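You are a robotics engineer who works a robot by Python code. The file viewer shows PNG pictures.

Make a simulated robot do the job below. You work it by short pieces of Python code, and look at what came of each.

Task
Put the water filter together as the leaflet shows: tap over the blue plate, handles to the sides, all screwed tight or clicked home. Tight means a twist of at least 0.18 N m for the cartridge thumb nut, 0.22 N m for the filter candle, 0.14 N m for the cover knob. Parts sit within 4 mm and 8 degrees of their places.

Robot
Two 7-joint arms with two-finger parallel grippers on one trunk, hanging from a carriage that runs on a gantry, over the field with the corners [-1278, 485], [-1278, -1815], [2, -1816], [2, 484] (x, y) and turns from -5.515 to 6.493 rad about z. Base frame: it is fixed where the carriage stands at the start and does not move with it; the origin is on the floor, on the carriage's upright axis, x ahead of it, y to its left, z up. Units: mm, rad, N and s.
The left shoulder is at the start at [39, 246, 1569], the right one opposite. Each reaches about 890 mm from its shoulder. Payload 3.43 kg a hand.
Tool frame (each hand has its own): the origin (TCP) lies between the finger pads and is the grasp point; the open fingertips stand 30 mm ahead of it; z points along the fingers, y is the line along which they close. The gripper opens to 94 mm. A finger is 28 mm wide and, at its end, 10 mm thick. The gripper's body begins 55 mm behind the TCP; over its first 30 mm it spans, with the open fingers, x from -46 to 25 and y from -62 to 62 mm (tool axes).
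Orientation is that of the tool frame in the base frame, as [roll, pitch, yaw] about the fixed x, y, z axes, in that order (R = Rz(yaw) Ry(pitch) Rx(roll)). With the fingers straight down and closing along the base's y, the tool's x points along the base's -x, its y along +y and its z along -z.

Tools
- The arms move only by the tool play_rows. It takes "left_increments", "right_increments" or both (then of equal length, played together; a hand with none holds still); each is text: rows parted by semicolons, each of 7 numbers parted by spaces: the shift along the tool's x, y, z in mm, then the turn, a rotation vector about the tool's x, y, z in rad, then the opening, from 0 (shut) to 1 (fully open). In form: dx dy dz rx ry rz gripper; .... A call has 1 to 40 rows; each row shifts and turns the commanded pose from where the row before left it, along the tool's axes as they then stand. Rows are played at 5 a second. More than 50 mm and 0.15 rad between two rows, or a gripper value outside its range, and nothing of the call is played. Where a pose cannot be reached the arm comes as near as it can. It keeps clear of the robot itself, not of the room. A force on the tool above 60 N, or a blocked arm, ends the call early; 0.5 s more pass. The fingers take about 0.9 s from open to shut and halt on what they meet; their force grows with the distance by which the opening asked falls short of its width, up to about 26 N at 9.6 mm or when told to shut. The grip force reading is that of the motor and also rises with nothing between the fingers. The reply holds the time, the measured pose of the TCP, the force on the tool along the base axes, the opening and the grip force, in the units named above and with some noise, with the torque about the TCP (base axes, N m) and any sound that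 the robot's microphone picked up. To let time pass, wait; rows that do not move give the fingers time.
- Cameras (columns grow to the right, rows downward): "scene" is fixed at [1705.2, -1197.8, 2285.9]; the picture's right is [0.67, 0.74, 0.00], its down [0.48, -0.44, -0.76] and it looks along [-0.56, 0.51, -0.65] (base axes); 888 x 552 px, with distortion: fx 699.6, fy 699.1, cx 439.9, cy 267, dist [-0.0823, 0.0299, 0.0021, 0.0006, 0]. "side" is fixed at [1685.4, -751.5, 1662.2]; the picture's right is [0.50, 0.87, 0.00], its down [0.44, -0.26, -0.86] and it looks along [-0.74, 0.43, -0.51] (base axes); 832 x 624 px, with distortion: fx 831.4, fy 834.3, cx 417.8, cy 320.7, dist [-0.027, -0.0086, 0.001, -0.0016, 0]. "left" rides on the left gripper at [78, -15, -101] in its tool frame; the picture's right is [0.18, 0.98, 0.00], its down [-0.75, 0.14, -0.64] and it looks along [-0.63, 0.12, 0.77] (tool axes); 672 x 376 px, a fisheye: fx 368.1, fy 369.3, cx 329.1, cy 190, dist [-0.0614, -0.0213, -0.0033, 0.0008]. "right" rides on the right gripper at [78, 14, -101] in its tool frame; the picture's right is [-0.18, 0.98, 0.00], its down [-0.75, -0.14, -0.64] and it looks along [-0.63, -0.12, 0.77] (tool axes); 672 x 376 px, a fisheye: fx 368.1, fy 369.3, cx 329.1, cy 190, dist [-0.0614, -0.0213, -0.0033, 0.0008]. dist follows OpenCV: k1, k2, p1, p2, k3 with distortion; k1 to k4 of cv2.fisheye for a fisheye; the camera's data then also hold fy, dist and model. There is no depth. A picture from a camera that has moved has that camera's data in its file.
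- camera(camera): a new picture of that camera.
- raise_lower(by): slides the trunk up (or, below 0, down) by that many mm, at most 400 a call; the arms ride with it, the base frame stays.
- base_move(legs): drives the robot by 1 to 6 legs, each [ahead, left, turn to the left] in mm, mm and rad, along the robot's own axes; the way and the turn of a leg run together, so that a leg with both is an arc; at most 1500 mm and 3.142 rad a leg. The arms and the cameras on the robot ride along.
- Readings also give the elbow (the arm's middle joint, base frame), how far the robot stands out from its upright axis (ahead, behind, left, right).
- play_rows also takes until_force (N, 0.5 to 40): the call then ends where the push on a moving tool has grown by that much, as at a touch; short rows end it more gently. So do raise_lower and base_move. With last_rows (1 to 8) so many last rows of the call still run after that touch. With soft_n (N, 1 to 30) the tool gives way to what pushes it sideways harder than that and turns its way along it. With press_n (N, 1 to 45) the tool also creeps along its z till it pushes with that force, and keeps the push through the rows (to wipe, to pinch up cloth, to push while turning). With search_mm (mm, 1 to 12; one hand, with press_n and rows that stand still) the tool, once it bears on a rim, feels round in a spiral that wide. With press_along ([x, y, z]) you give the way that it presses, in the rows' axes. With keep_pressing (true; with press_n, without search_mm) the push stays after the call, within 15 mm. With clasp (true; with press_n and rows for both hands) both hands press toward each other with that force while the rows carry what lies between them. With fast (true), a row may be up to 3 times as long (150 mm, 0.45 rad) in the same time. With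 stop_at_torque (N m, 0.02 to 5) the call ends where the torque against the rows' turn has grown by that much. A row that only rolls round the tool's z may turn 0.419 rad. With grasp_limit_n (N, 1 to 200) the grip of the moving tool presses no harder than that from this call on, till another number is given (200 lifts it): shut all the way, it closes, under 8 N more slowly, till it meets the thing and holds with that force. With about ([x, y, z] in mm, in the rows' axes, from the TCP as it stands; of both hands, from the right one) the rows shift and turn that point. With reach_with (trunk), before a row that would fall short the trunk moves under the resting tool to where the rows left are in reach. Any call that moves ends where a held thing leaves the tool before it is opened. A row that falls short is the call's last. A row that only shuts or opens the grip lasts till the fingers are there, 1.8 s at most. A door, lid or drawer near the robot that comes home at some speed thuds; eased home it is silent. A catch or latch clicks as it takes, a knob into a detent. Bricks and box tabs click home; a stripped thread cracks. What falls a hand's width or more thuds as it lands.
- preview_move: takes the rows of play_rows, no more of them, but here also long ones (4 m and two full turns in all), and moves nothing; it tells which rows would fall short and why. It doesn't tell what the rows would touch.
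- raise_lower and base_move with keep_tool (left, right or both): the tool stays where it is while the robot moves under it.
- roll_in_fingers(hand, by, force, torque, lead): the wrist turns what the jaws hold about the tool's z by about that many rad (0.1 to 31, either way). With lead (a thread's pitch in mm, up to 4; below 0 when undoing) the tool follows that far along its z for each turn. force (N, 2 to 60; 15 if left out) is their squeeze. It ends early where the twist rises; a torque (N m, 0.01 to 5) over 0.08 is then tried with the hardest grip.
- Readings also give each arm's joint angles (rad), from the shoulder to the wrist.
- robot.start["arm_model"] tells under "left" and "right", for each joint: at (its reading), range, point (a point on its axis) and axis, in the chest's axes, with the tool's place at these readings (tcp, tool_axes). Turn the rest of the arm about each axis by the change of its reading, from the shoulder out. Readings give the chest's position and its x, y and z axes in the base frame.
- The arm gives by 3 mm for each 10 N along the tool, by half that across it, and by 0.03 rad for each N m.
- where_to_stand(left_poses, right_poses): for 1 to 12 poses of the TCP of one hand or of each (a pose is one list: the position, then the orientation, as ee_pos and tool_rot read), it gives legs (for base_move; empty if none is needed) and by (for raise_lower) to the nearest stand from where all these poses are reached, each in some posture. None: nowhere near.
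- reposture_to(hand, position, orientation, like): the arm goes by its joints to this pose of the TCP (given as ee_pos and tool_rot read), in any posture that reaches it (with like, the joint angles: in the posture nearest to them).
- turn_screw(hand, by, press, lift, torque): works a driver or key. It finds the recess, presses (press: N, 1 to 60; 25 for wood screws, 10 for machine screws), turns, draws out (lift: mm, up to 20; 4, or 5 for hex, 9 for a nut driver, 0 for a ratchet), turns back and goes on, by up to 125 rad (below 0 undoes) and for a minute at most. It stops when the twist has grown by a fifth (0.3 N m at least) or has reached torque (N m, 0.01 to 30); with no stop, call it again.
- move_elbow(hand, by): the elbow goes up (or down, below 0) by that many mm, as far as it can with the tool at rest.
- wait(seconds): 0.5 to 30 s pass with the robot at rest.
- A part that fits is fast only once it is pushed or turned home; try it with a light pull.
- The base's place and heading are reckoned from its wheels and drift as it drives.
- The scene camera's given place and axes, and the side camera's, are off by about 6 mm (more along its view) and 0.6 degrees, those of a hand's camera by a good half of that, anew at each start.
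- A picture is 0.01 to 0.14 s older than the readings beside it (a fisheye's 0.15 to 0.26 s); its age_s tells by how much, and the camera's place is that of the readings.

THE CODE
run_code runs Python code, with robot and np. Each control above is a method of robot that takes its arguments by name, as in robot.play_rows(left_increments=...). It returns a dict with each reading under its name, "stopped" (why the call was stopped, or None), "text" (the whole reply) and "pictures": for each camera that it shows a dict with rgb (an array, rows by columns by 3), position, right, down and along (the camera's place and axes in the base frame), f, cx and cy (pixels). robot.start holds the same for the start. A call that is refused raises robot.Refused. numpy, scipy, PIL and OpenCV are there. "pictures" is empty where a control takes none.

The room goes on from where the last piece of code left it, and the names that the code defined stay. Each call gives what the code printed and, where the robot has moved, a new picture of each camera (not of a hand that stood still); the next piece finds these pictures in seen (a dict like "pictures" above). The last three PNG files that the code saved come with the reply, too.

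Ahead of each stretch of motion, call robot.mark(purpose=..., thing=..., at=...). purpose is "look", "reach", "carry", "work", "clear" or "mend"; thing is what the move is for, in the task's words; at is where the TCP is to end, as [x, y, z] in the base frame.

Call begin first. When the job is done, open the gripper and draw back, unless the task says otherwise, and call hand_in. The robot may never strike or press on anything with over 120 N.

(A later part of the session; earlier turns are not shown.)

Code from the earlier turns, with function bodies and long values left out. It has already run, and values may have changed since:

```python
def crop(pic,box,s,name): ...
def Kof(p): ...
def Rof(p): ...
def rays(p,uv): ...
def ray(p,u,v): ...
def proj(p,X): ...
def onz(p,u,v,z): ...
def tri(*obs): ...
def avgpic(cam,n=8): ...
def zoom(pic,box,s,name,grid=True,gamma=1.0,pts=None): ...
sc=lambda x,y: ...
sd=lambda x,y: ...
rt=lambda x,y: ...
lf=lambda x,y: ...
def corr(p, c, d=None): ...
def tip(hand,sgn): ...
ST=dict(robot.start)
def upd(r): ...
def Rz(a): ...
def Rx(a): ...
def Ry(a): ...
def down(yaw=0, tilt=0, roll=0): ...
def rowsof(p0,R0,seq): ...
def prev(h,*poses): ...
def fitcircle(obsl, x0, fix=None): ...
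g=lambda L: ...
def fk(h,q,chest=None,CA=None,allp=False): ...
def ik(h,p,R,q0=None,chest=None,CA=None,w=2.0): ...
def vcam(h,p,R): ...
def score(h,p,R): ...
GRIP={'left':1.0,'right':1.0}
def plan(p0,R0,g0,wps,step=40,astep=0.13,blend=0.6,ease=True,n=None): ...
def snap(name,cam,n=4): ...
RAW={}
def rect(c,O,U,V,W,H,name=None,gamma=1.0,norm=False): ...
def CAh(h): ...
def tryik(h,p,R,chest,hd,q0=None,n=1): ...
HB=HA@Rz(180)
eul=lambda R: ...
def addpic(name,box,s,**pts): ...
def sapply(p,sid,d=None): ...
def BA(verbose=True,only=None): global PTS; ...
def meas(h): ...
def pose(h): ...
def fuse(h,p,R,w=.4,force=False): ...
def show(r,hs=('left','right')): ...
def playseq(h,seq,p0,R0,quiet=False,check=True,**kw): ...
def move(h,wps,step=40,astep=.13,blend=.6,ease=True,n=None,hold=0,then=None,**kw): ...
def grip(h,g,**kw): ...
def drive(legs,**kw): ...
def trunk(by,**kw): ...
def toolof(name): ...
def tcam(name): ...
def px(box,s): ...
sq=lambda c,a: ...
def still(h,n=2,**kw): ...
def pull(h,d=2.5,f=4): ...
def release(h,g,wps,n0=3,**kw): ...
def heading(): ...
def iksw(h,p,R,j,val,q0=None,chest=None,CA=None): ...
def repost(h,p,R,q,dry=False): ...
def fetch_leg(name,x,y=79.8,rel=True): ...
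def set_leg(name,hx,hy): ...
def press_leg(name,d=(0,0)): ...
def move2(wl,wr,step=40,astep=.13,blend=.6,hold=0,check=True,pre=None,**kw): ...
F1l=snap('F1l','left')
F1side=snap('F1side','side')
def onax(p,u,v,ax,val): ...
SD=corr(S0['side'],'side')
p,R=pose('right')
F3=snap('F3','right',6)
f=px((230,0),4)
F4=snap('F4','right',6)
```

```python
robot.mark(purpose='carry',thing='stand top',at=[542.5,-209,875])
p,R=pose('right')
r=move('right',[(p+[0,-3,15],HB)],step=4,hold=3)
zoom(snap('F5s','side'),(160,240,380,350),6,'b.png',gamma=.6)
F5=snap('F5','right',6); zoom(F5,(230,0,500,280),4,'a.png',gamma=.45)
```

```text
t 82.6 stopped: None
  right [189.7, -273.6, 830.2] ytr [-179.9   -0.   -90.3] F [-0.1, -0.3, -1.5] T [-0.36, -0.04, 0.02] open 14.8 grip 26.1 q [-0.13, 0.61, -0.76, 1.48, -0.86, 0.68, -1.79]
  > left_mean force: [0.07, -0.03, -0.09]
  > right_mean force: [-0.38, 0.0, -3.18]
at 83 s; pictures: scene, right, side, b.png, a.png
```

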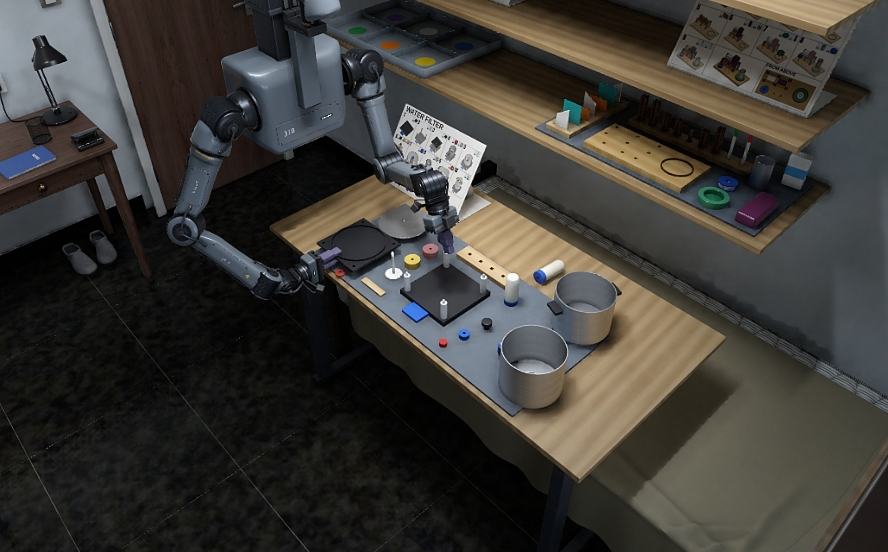

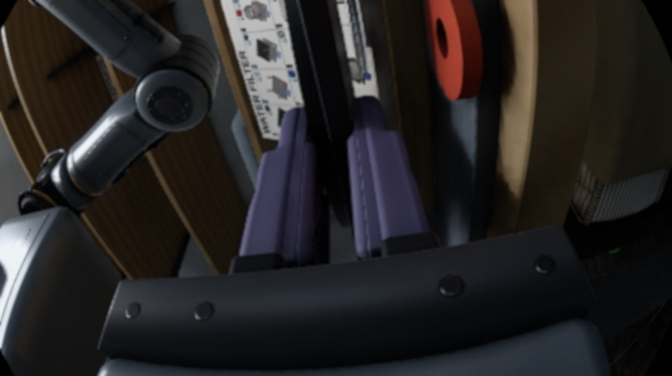

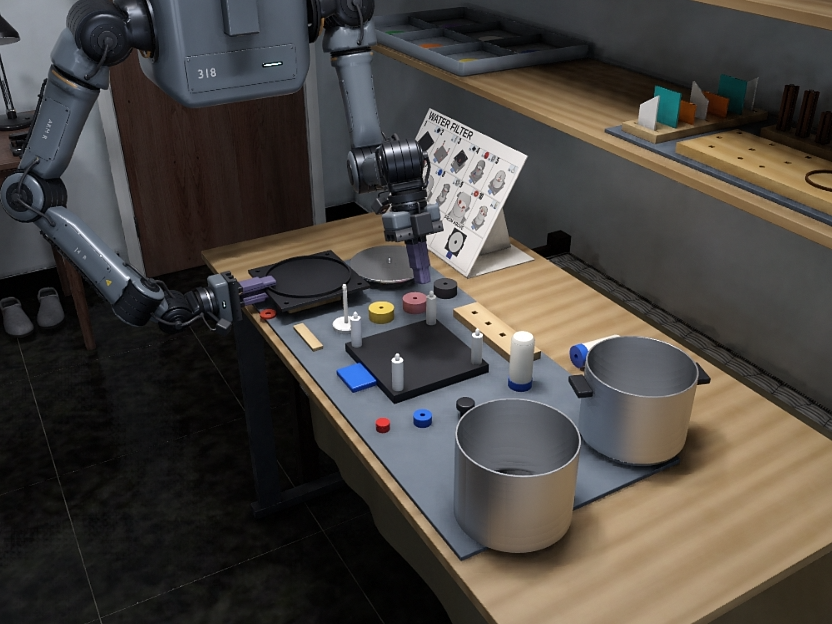

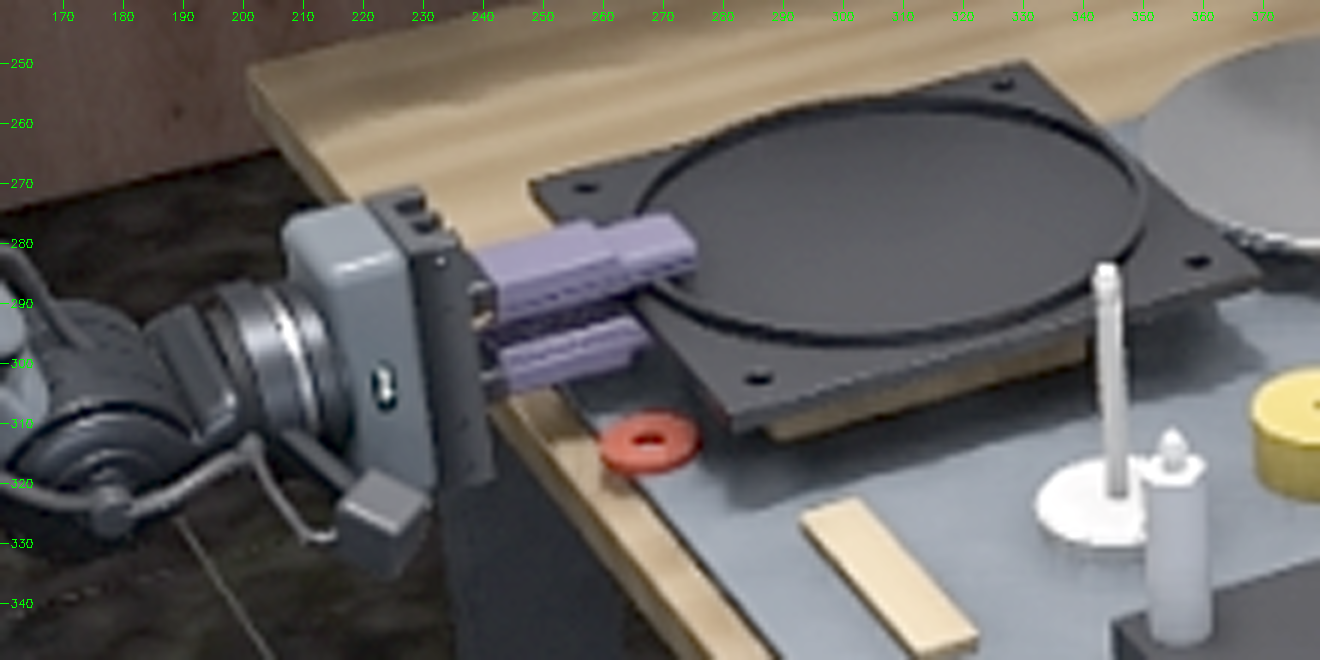

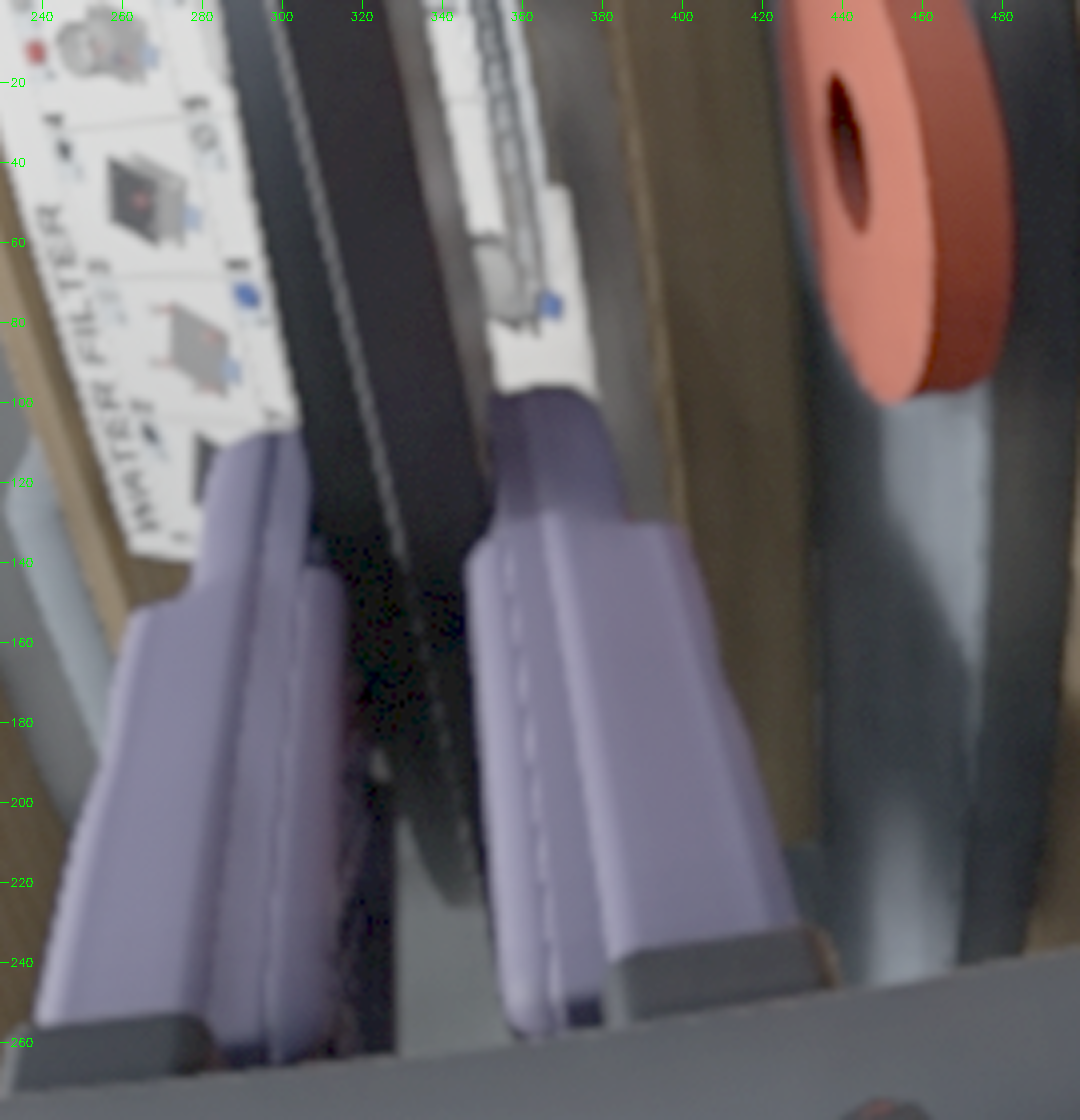

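```python
prev('right',((190,-275,912),HB),((542.5,-210,912),HB),((542.5,-210,862),HB))
print(ST['chest position'])
for z in (905,870):
    q,e=ik('right',np.array([542.5,-210,z]),HB); print(np.round(q,2).tolist(),e)
```

```text
every row is in reach
[-0.9, -229.6, 1350.2]
[0.83, 0.19, -1.31, 0.59, -0.61, 1.11, -1.24] 0.014262850728035611
[0.82, 0.07, -1.54, 0.35, -0.13, 1.29, -0.88] 0.0871410938846044
at 83 s; pictures: scene, side
```

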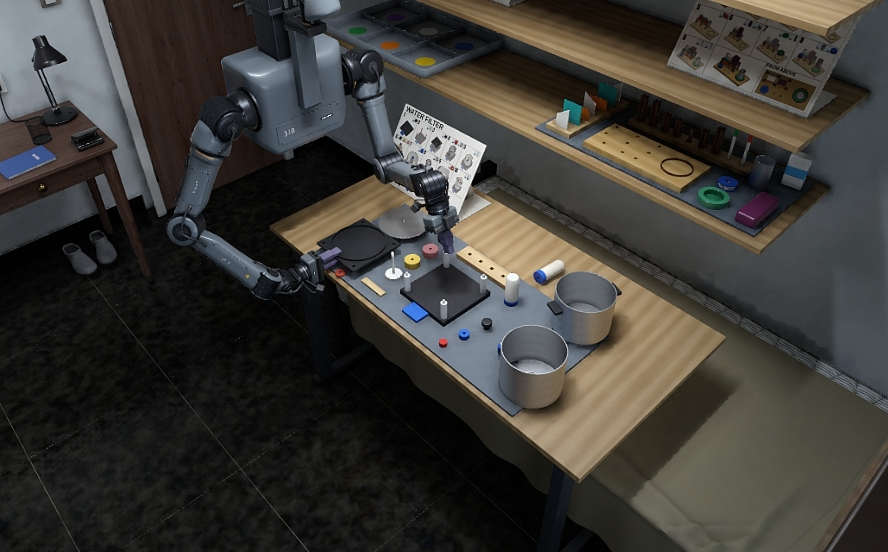

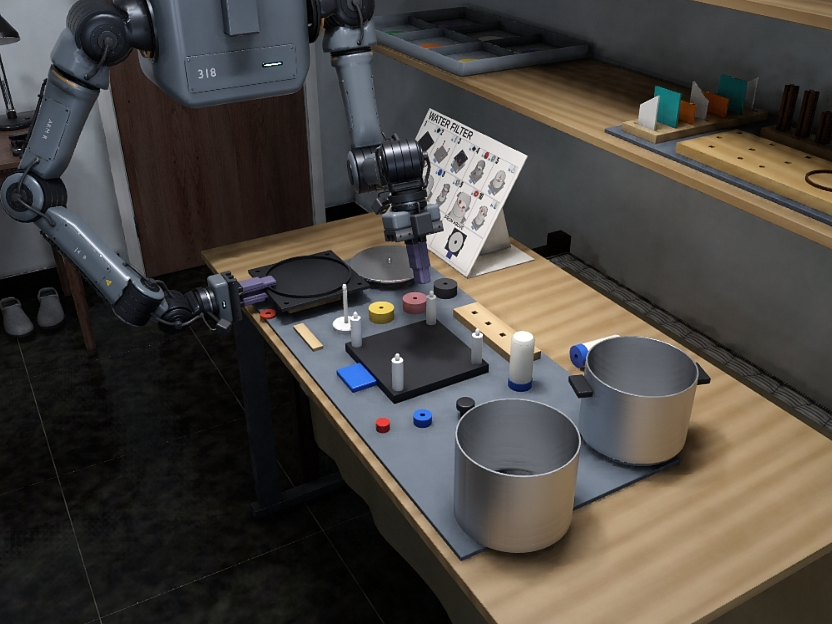

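```python
def smooth_move(h,wps,n,blend=.8,step=40,**kw):
    # slow start and stop, for loose loads
    p0,R0=pose(h)
    fine=[(p0,R0,GRIP[h])]+plan(p0,R0,GRIP[h],wps,step,.13,blend,ease=False,n=400)
    t=np.linspace(0,1,n+1)[1:]; a=min(.3,4/n)
    v=np.minimum(1,np.minimum((t-.5/n)/a,(1-t+.5/n)/a)); u=np.cumsum(v)/v.sum()
    seq=[fine[int(round(x*400))] for x in u]
    hold=kw.pop('hold',0); seq+=[seq[-1]]*hold
    return playseq(h,seq,p0,R0,**kw)
r=smooth_move('right',[((190,-275,912),HB),((530,-212,912),HB),((542.5,-210,899),HB)],22,blend=.6,hold=1)
H1=snap('H1','right',6); H1l=snap('H1l','left',6); H1s=snap('H1s','side',6); H1c=snap('H1c','scene',6)
zoom(H1s,(320,270,520,410),6.5,'a.png',gamma=.6)
zoom(H1l,(130,0,480,220),3.8,'b.png',gamma=.55)
zoom(H1,(230,0,560,280),3.5,'c.png',gamma=.5)
```

```text
t 87.3 stopped: None
  right [545.0, -211.6, 899.3] ytr [179.9  -0.2 -90.3] F [0.8, 0.1, -2.9] T [-0.33, 0.02, 0.01] open 14.8 grip 26.3 q [0.87, 0.08, -1.31, 0.36, -0.77, 1.2, -1.41]
at 87 s; pictures: scene, right, side, a.png, b.png, c.png
```

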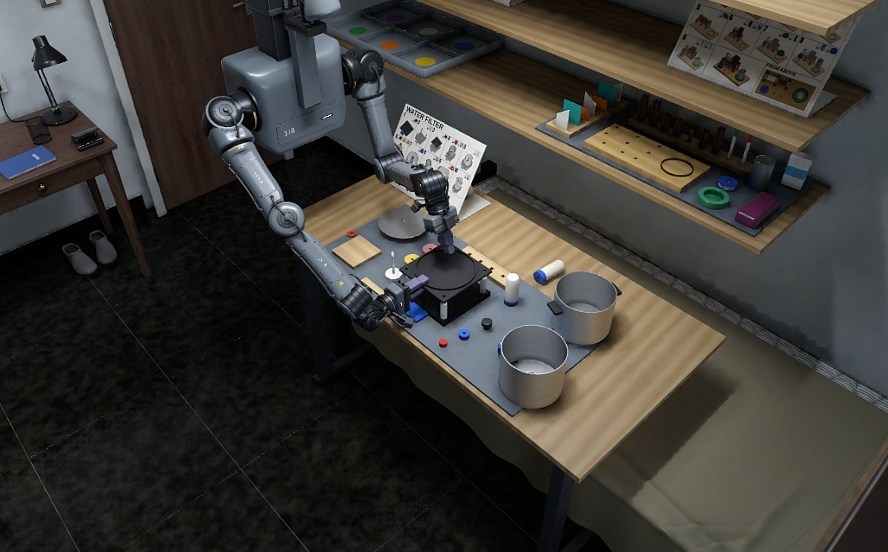

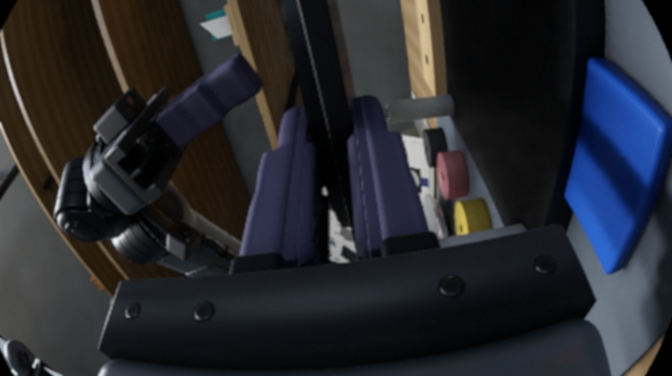

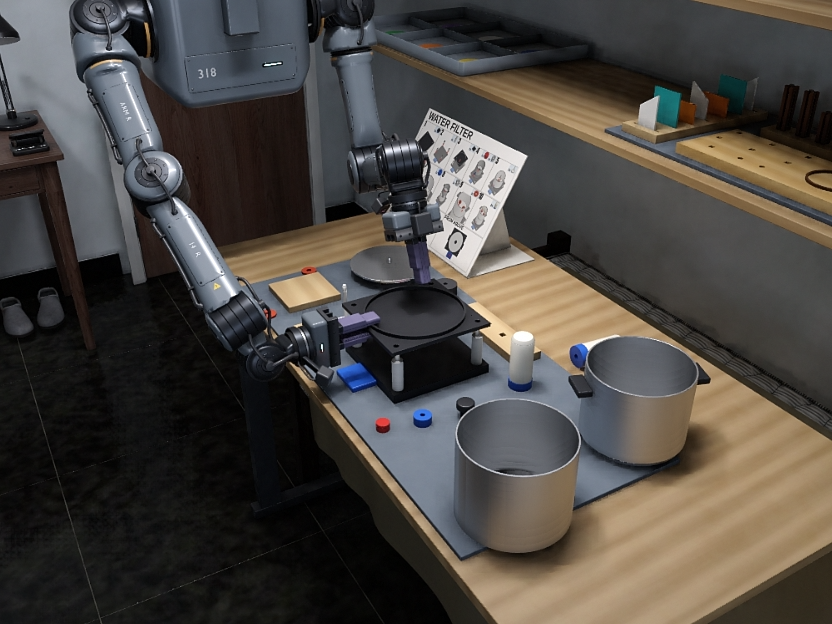

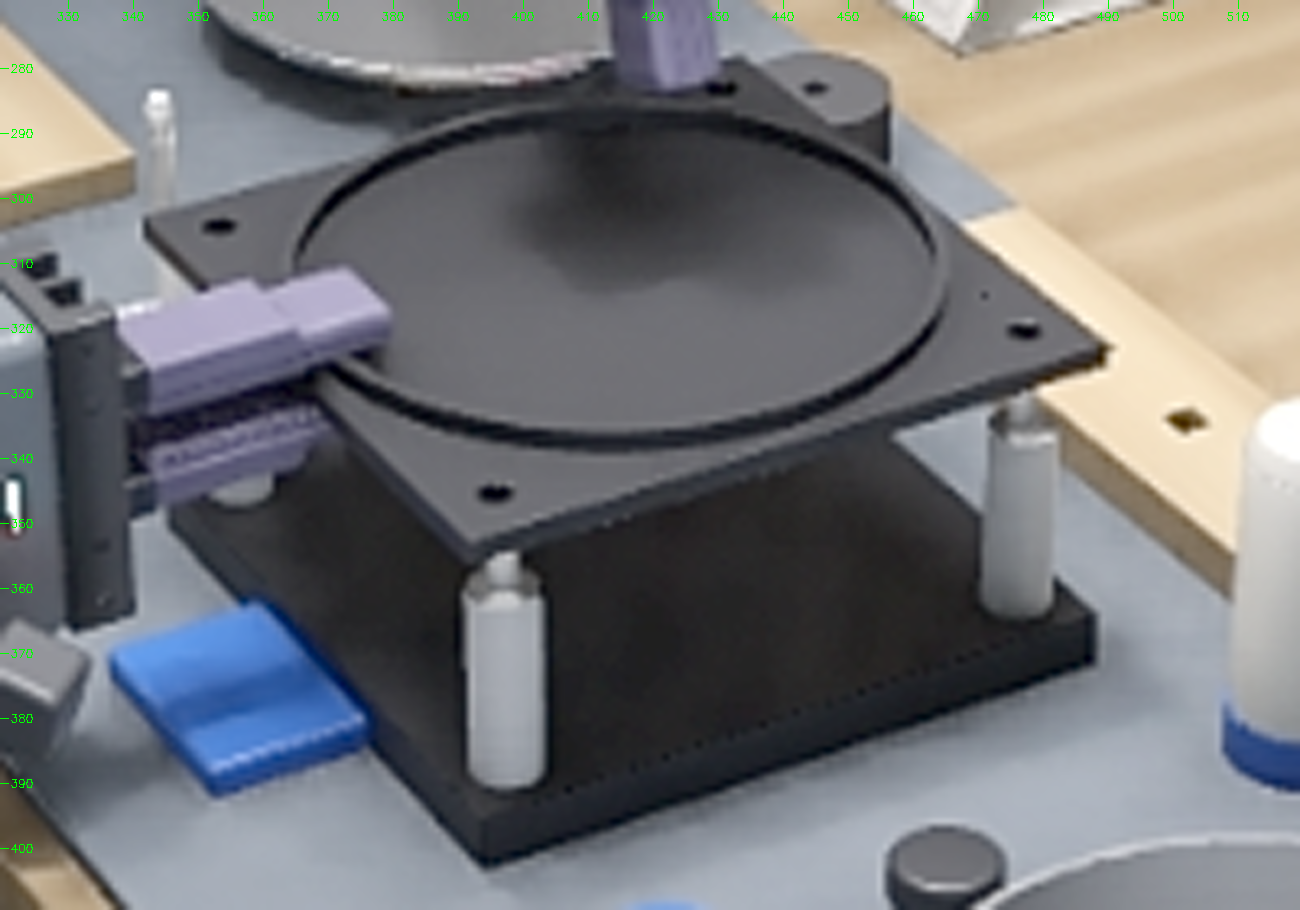

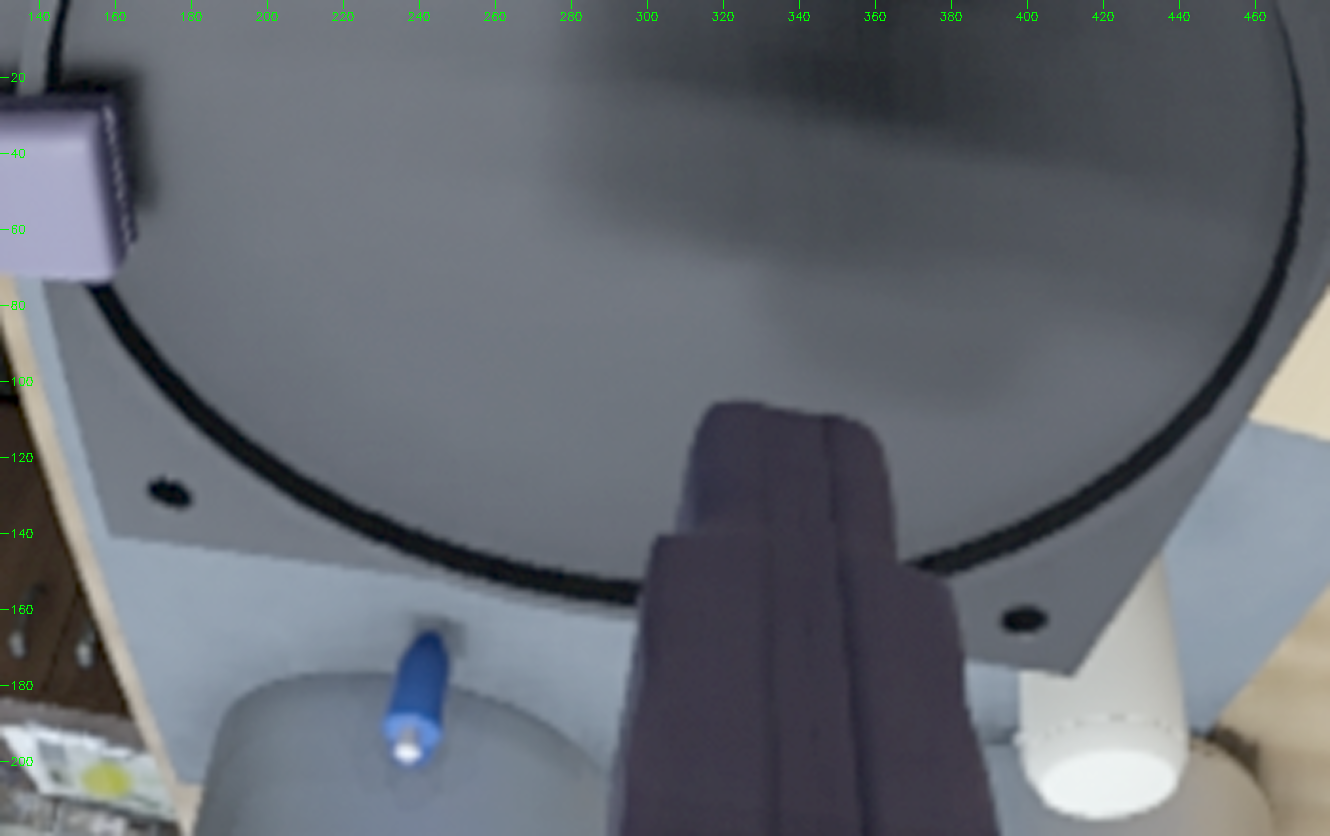

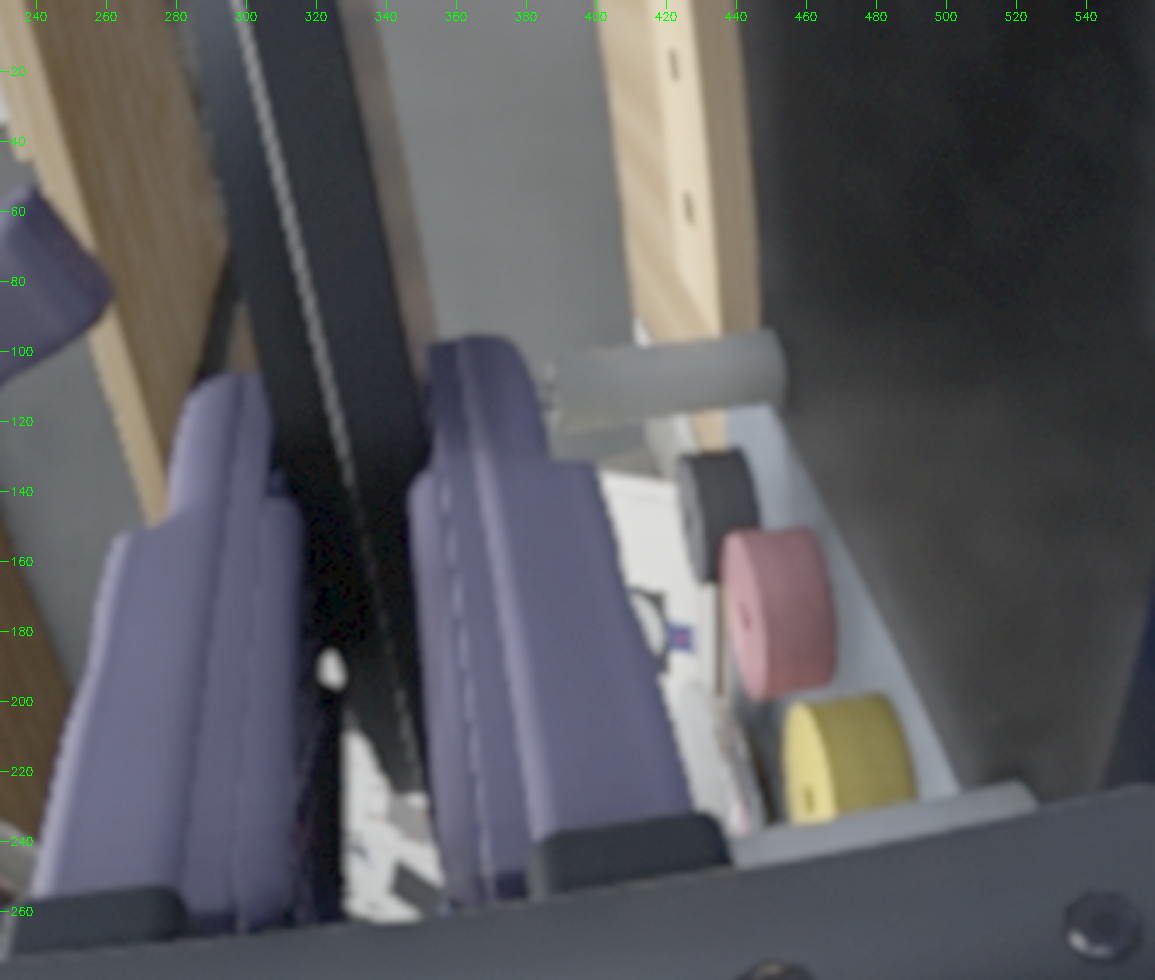

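```python
zoom(F1l,(130,0,480,220),3.8,'a.png',gamma=.7)
zoom(F1side,(320,270,520,410),6.5,'b.png',gamma=.7)
fs=px((320,270),6.5); fl=px((130,0),3.8)
print(F1l['position'],H1l['position'])
LP=dict(H1l); LP['position']=(F1l['position']+H1l['position'])/2
print('FR',tri((SD,*fs(495,493)),(LP,*fl(170,492))),'BR',tri((SD,*fs(1024,331)),(LP,*fl(1024,619))))
for z in(897,899): print([onz(SD,*fs(*u),z) for u in[(219,226),(720,88),(1024,331),(495,493)]])
```

```text
[ 424.2 -101.8 1054.3] [ 424.6 -101.9 1054.6]
FR (array([ 629.9, -187.9,  901.3]), array([0., 0.])) BR (array([630.5, -22.5, 901.7]), array([0.4, 0.4]))
[array([ 459.4, -185.1,  897. ]), array([459. , -17.9, 897. ]), array([623.7, -17.5, 897. ]), array([ 624. , -184.7,  897. ])]
[array([ 462.6, -186.6,  899. ]), array([462.2, -19.8, 899. ]), array([626.5, -19.4, 899. ]), array([ 626.7, -186.2,  899. ])]
at 87 s; pictures: a.png, b.png
```

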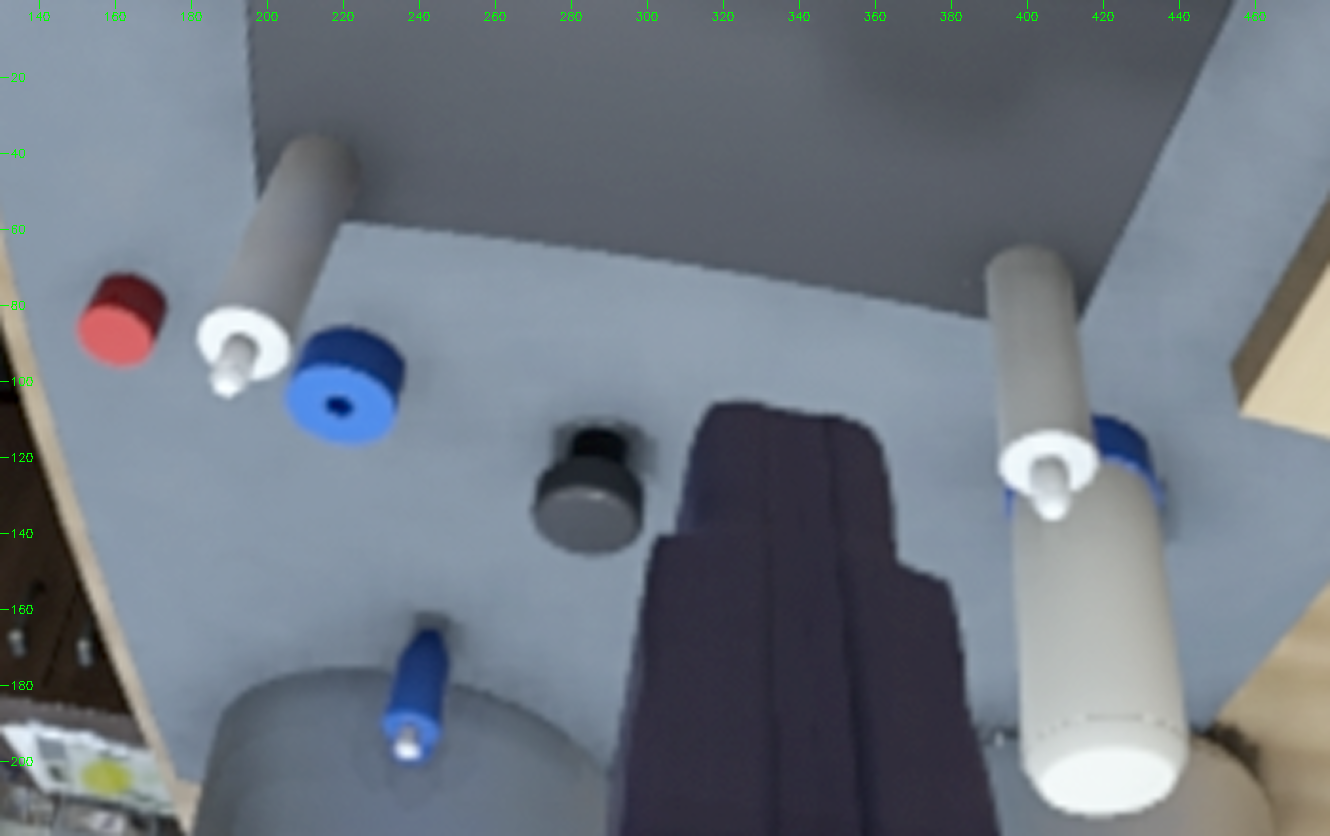

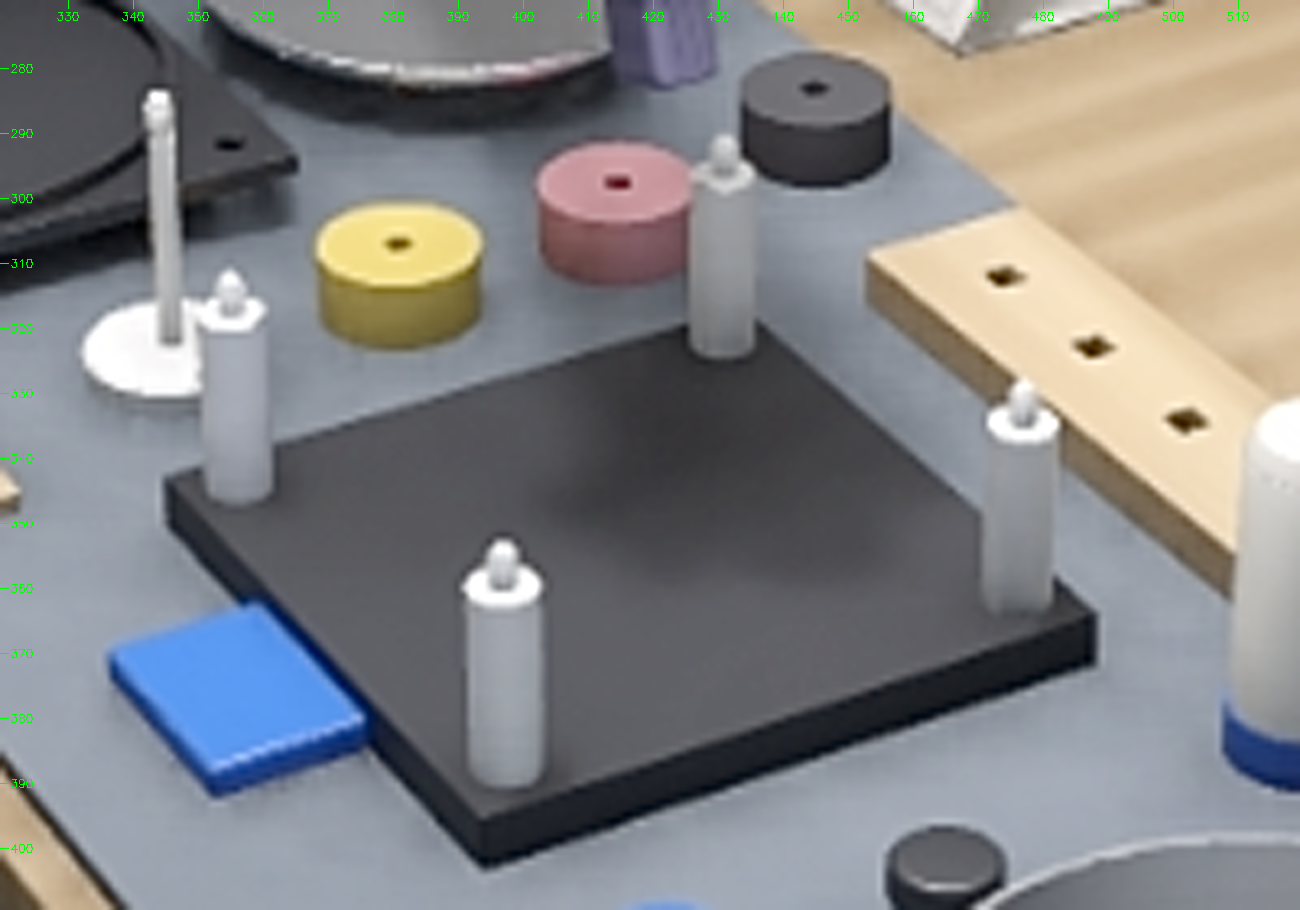

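```python
print('FR tip',tri((SD,*fs(502,543)),(LP,*fl(226,388))),'sh',tri((SD,*fs(503,585)),(LP,*fl(244,344))))
print('BR tip',tri((SD,*fs(1023,383)),(LP,*fl(1052,512))),'sh',tri((SD,*fs(1022,423)),(LP,*fl(1048,463))))
print([onz(SD,*fs(*u),864.5) for u in[(232,311),(724,174),(1022,423),(503,585)]])
print([onz(SD,*fs(*u),901.5) for u in[(219,226),(720,88),(1024,331),(495,493)]])
```

```text
FR tip (array([ 622.8, -182.1,  879.9]), array([0.2, 0.2])) sh (array([ 623.5, -182.4,  867. ]), array([0.1, 0.1]))
BR tip (array([623.7, -17.6, 879.7]), array([0.6, 0.6])) sh (array([623.8, -17.5, 866.7]), array([0.6, 0.6]))
[array([ 454. , -179.7,  864.5]), array([454.9, -13.8, 864.5]), array([620.5, -14.6, 864.5]), array([ 620.1, -180.7,  864.5])]
[array([ 466.6, -188.4,  901.5]), array([466.3, -22.2, 901.5]), array([630. , -21.8, 901.5]), array([ 630.2, -188.1,  901.5])]
at 87 s; pictures: none, as the robot has not moved
```

```python
p,R=pose('right'); print(p)
r=move('right',[(p+[-6.6,5.3,-11],R)],step=4,hold=1)
H2l=snap('H2l','left',6); H2s=snap('H2s','side',6)
def blob(pic,uv,r=5,dark=True):
    u,v=int(round(uv[0])),int(round(uv[1])); a=pic['rgb'][v-r:v+r+1,u-r:u+r+1].astype(float).mean(2)
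    bg=np.median(np.r_[a[0],a[-1],a[:,0],a[:,-1]])
    w=(bg-a) if dark else (a-bg); w=np.clip(w-0.35*w.max(),0,None)
    yy,xx=np.mgrid[-r:r+1,-r:r+1]
    return u+(w*xx).sum()/w.sum(),v+(w*yy).sum()/w.sum()
for X in ([623.3,-182.3,890.5],[623.8,-17.5,890.5]):
    a=blob(H2s,proj(SD,X)[0],4); b=blob(H2l,proj(LP,X)[0],9); print(tri((SD,*a),(LP,*b)))
zoom(H2s,(320,270,520,410),6.5,'a.png',gamma=.6)
zoom(H2l,(130,0,480,220),3.8,'b.png',gamma=.55)
```

```text
[ 543.5 -210.6  899.1]
t 89.6 stopped: None
  right [536.3, -206.1, 890.1] ytr [179.9  -0.1 -90.3] F [-0.3, 0.0, -2.9] T [-0.37, 0.0, -0.01] open 14.8 grip 25.7 q [0.86, 0.07, -1.33, 0.34, -0.72, 1.21, -1.39]
(array([ 622.9, -182.6,  889.4]), array([0.4, 0.4]))
(array([623.5, -17.2, 889.7]), array([0.2, 0.2]))
at 90 s; pictures: scene, right, side, a.png, b.png
```

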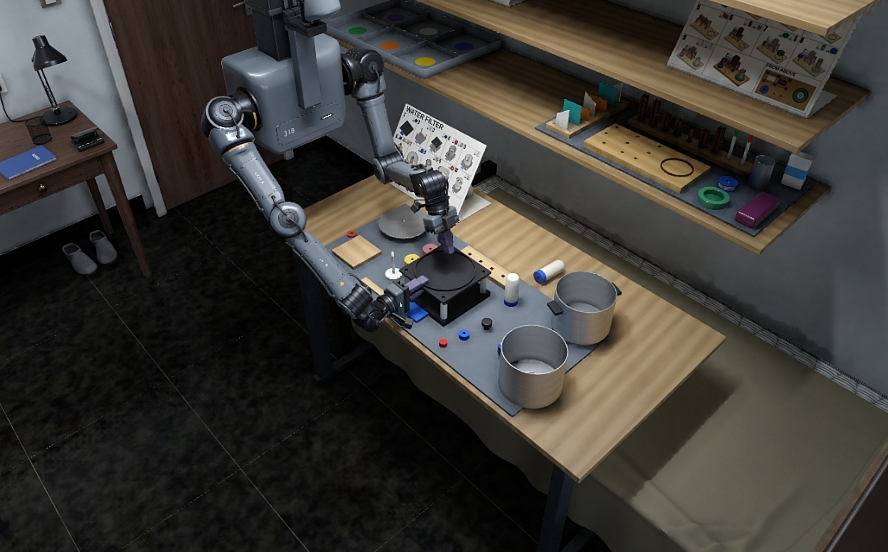

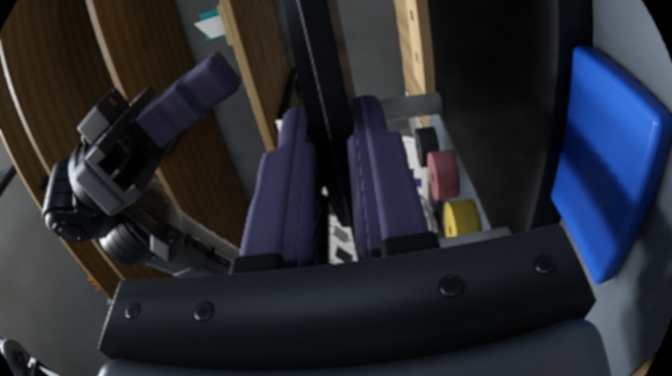

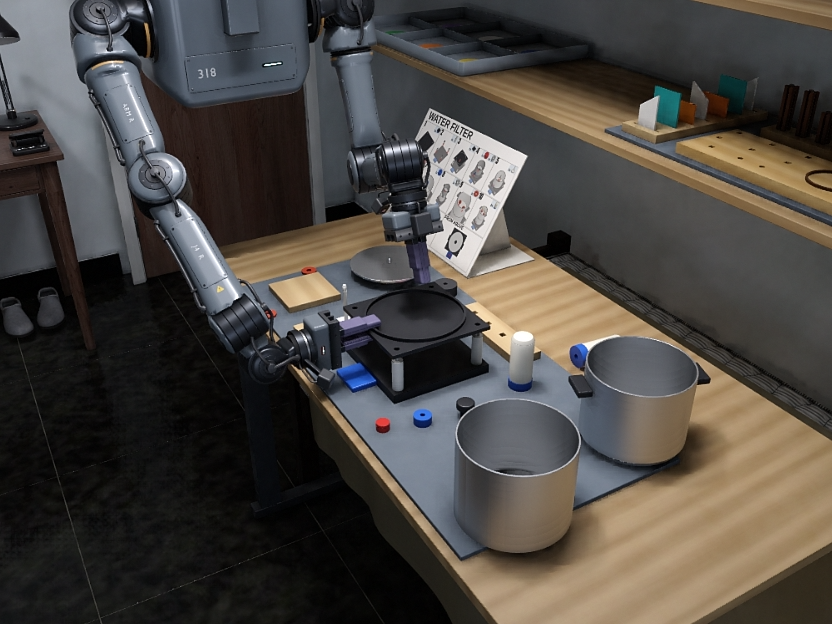

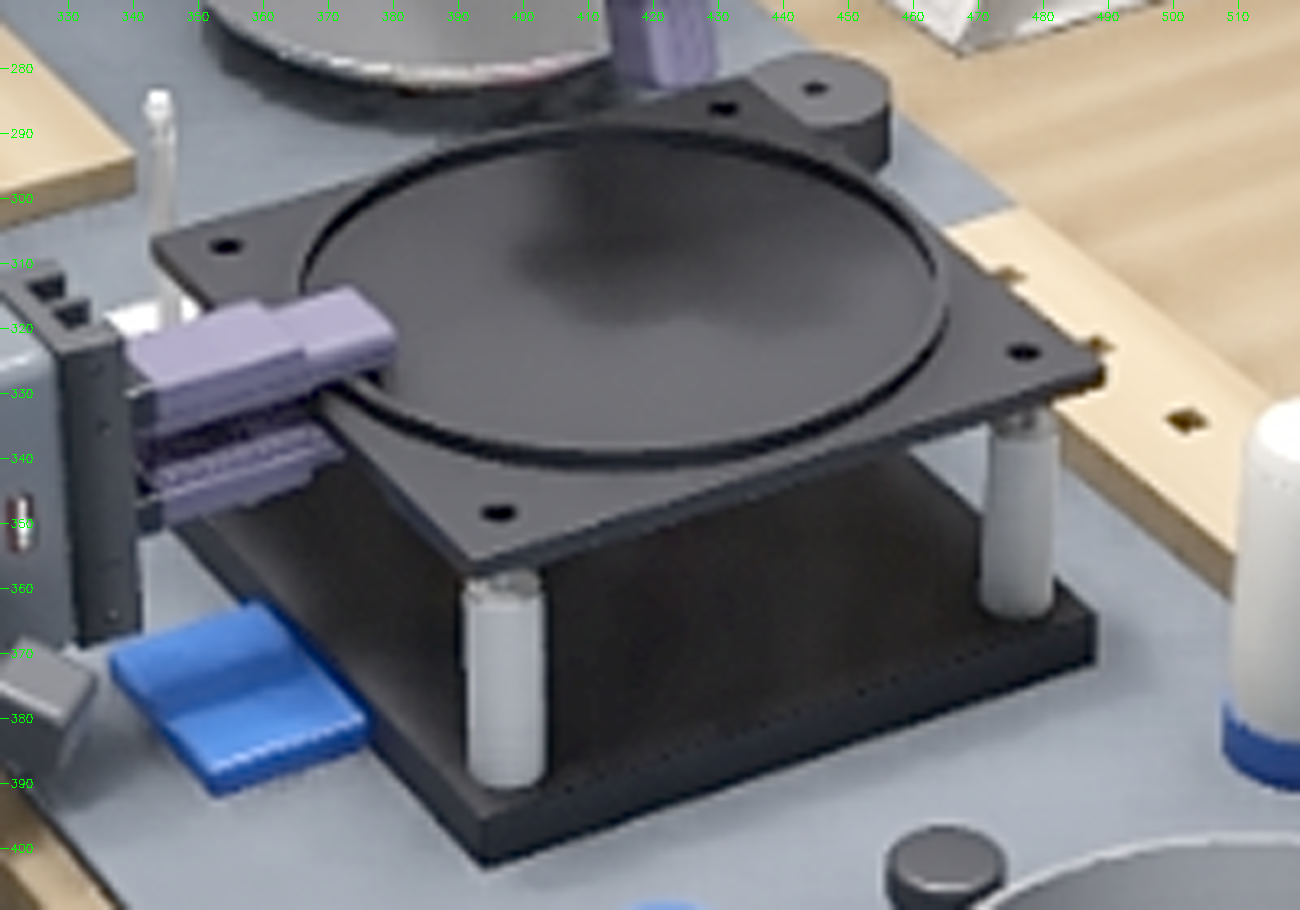

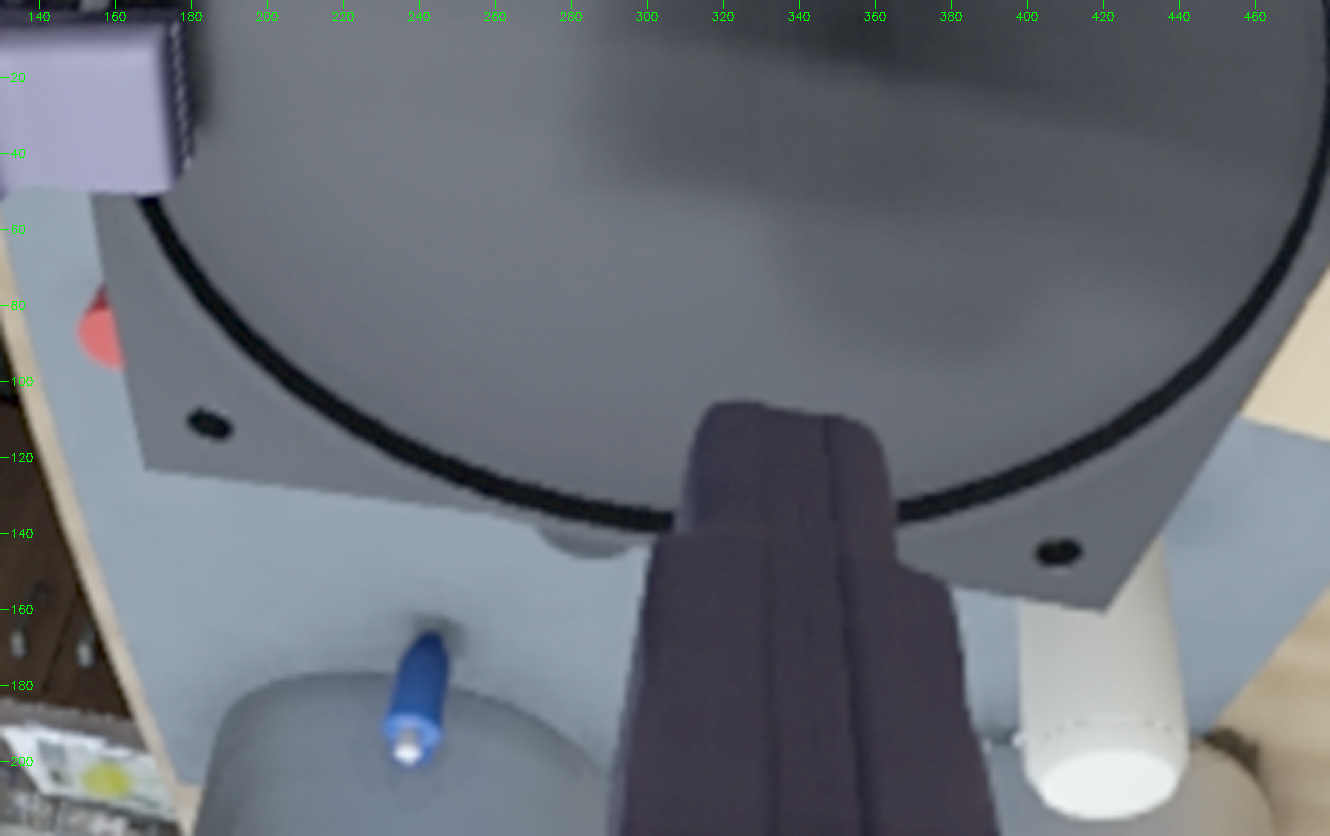

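```python
p,R=pose('right')
robot.mark(purpose='work',thing='stand top',at=list(map(float,p+[0,0,-16])))
r=move('right',[(p+[.3,0,-18],R)],step=2.5,hold=1,until_force=7)
H3l=snap('H3l','left',6); H3s=snap('H3s','side',6)
zoom(H3s,(320,270,520,410),6.5,'a.png',gamma=.6)
zoom(H3l,(130,0,480,220),3.8,'b.png',gamma=.55)
```

```text
t 91.9 stopped: stopped in row 9 (right hand): the force on the tool changed by as much as was asked; the commanded pose now lies on the row's line, as far along as the tool got
  right [537.5, -204.9, 874.6] ytr [-179.9    0.1  -90.6] F [-1.2, -0.7, 3.5] T [-0.23, 0.11, 0.03] open 14.8 grip 25.9 q [0.84, 0.03, -1.43, 0.28, -0.51, 1.3, -1.22]
at 92 s; pictures: scene, right, side, a.png, b.png
```

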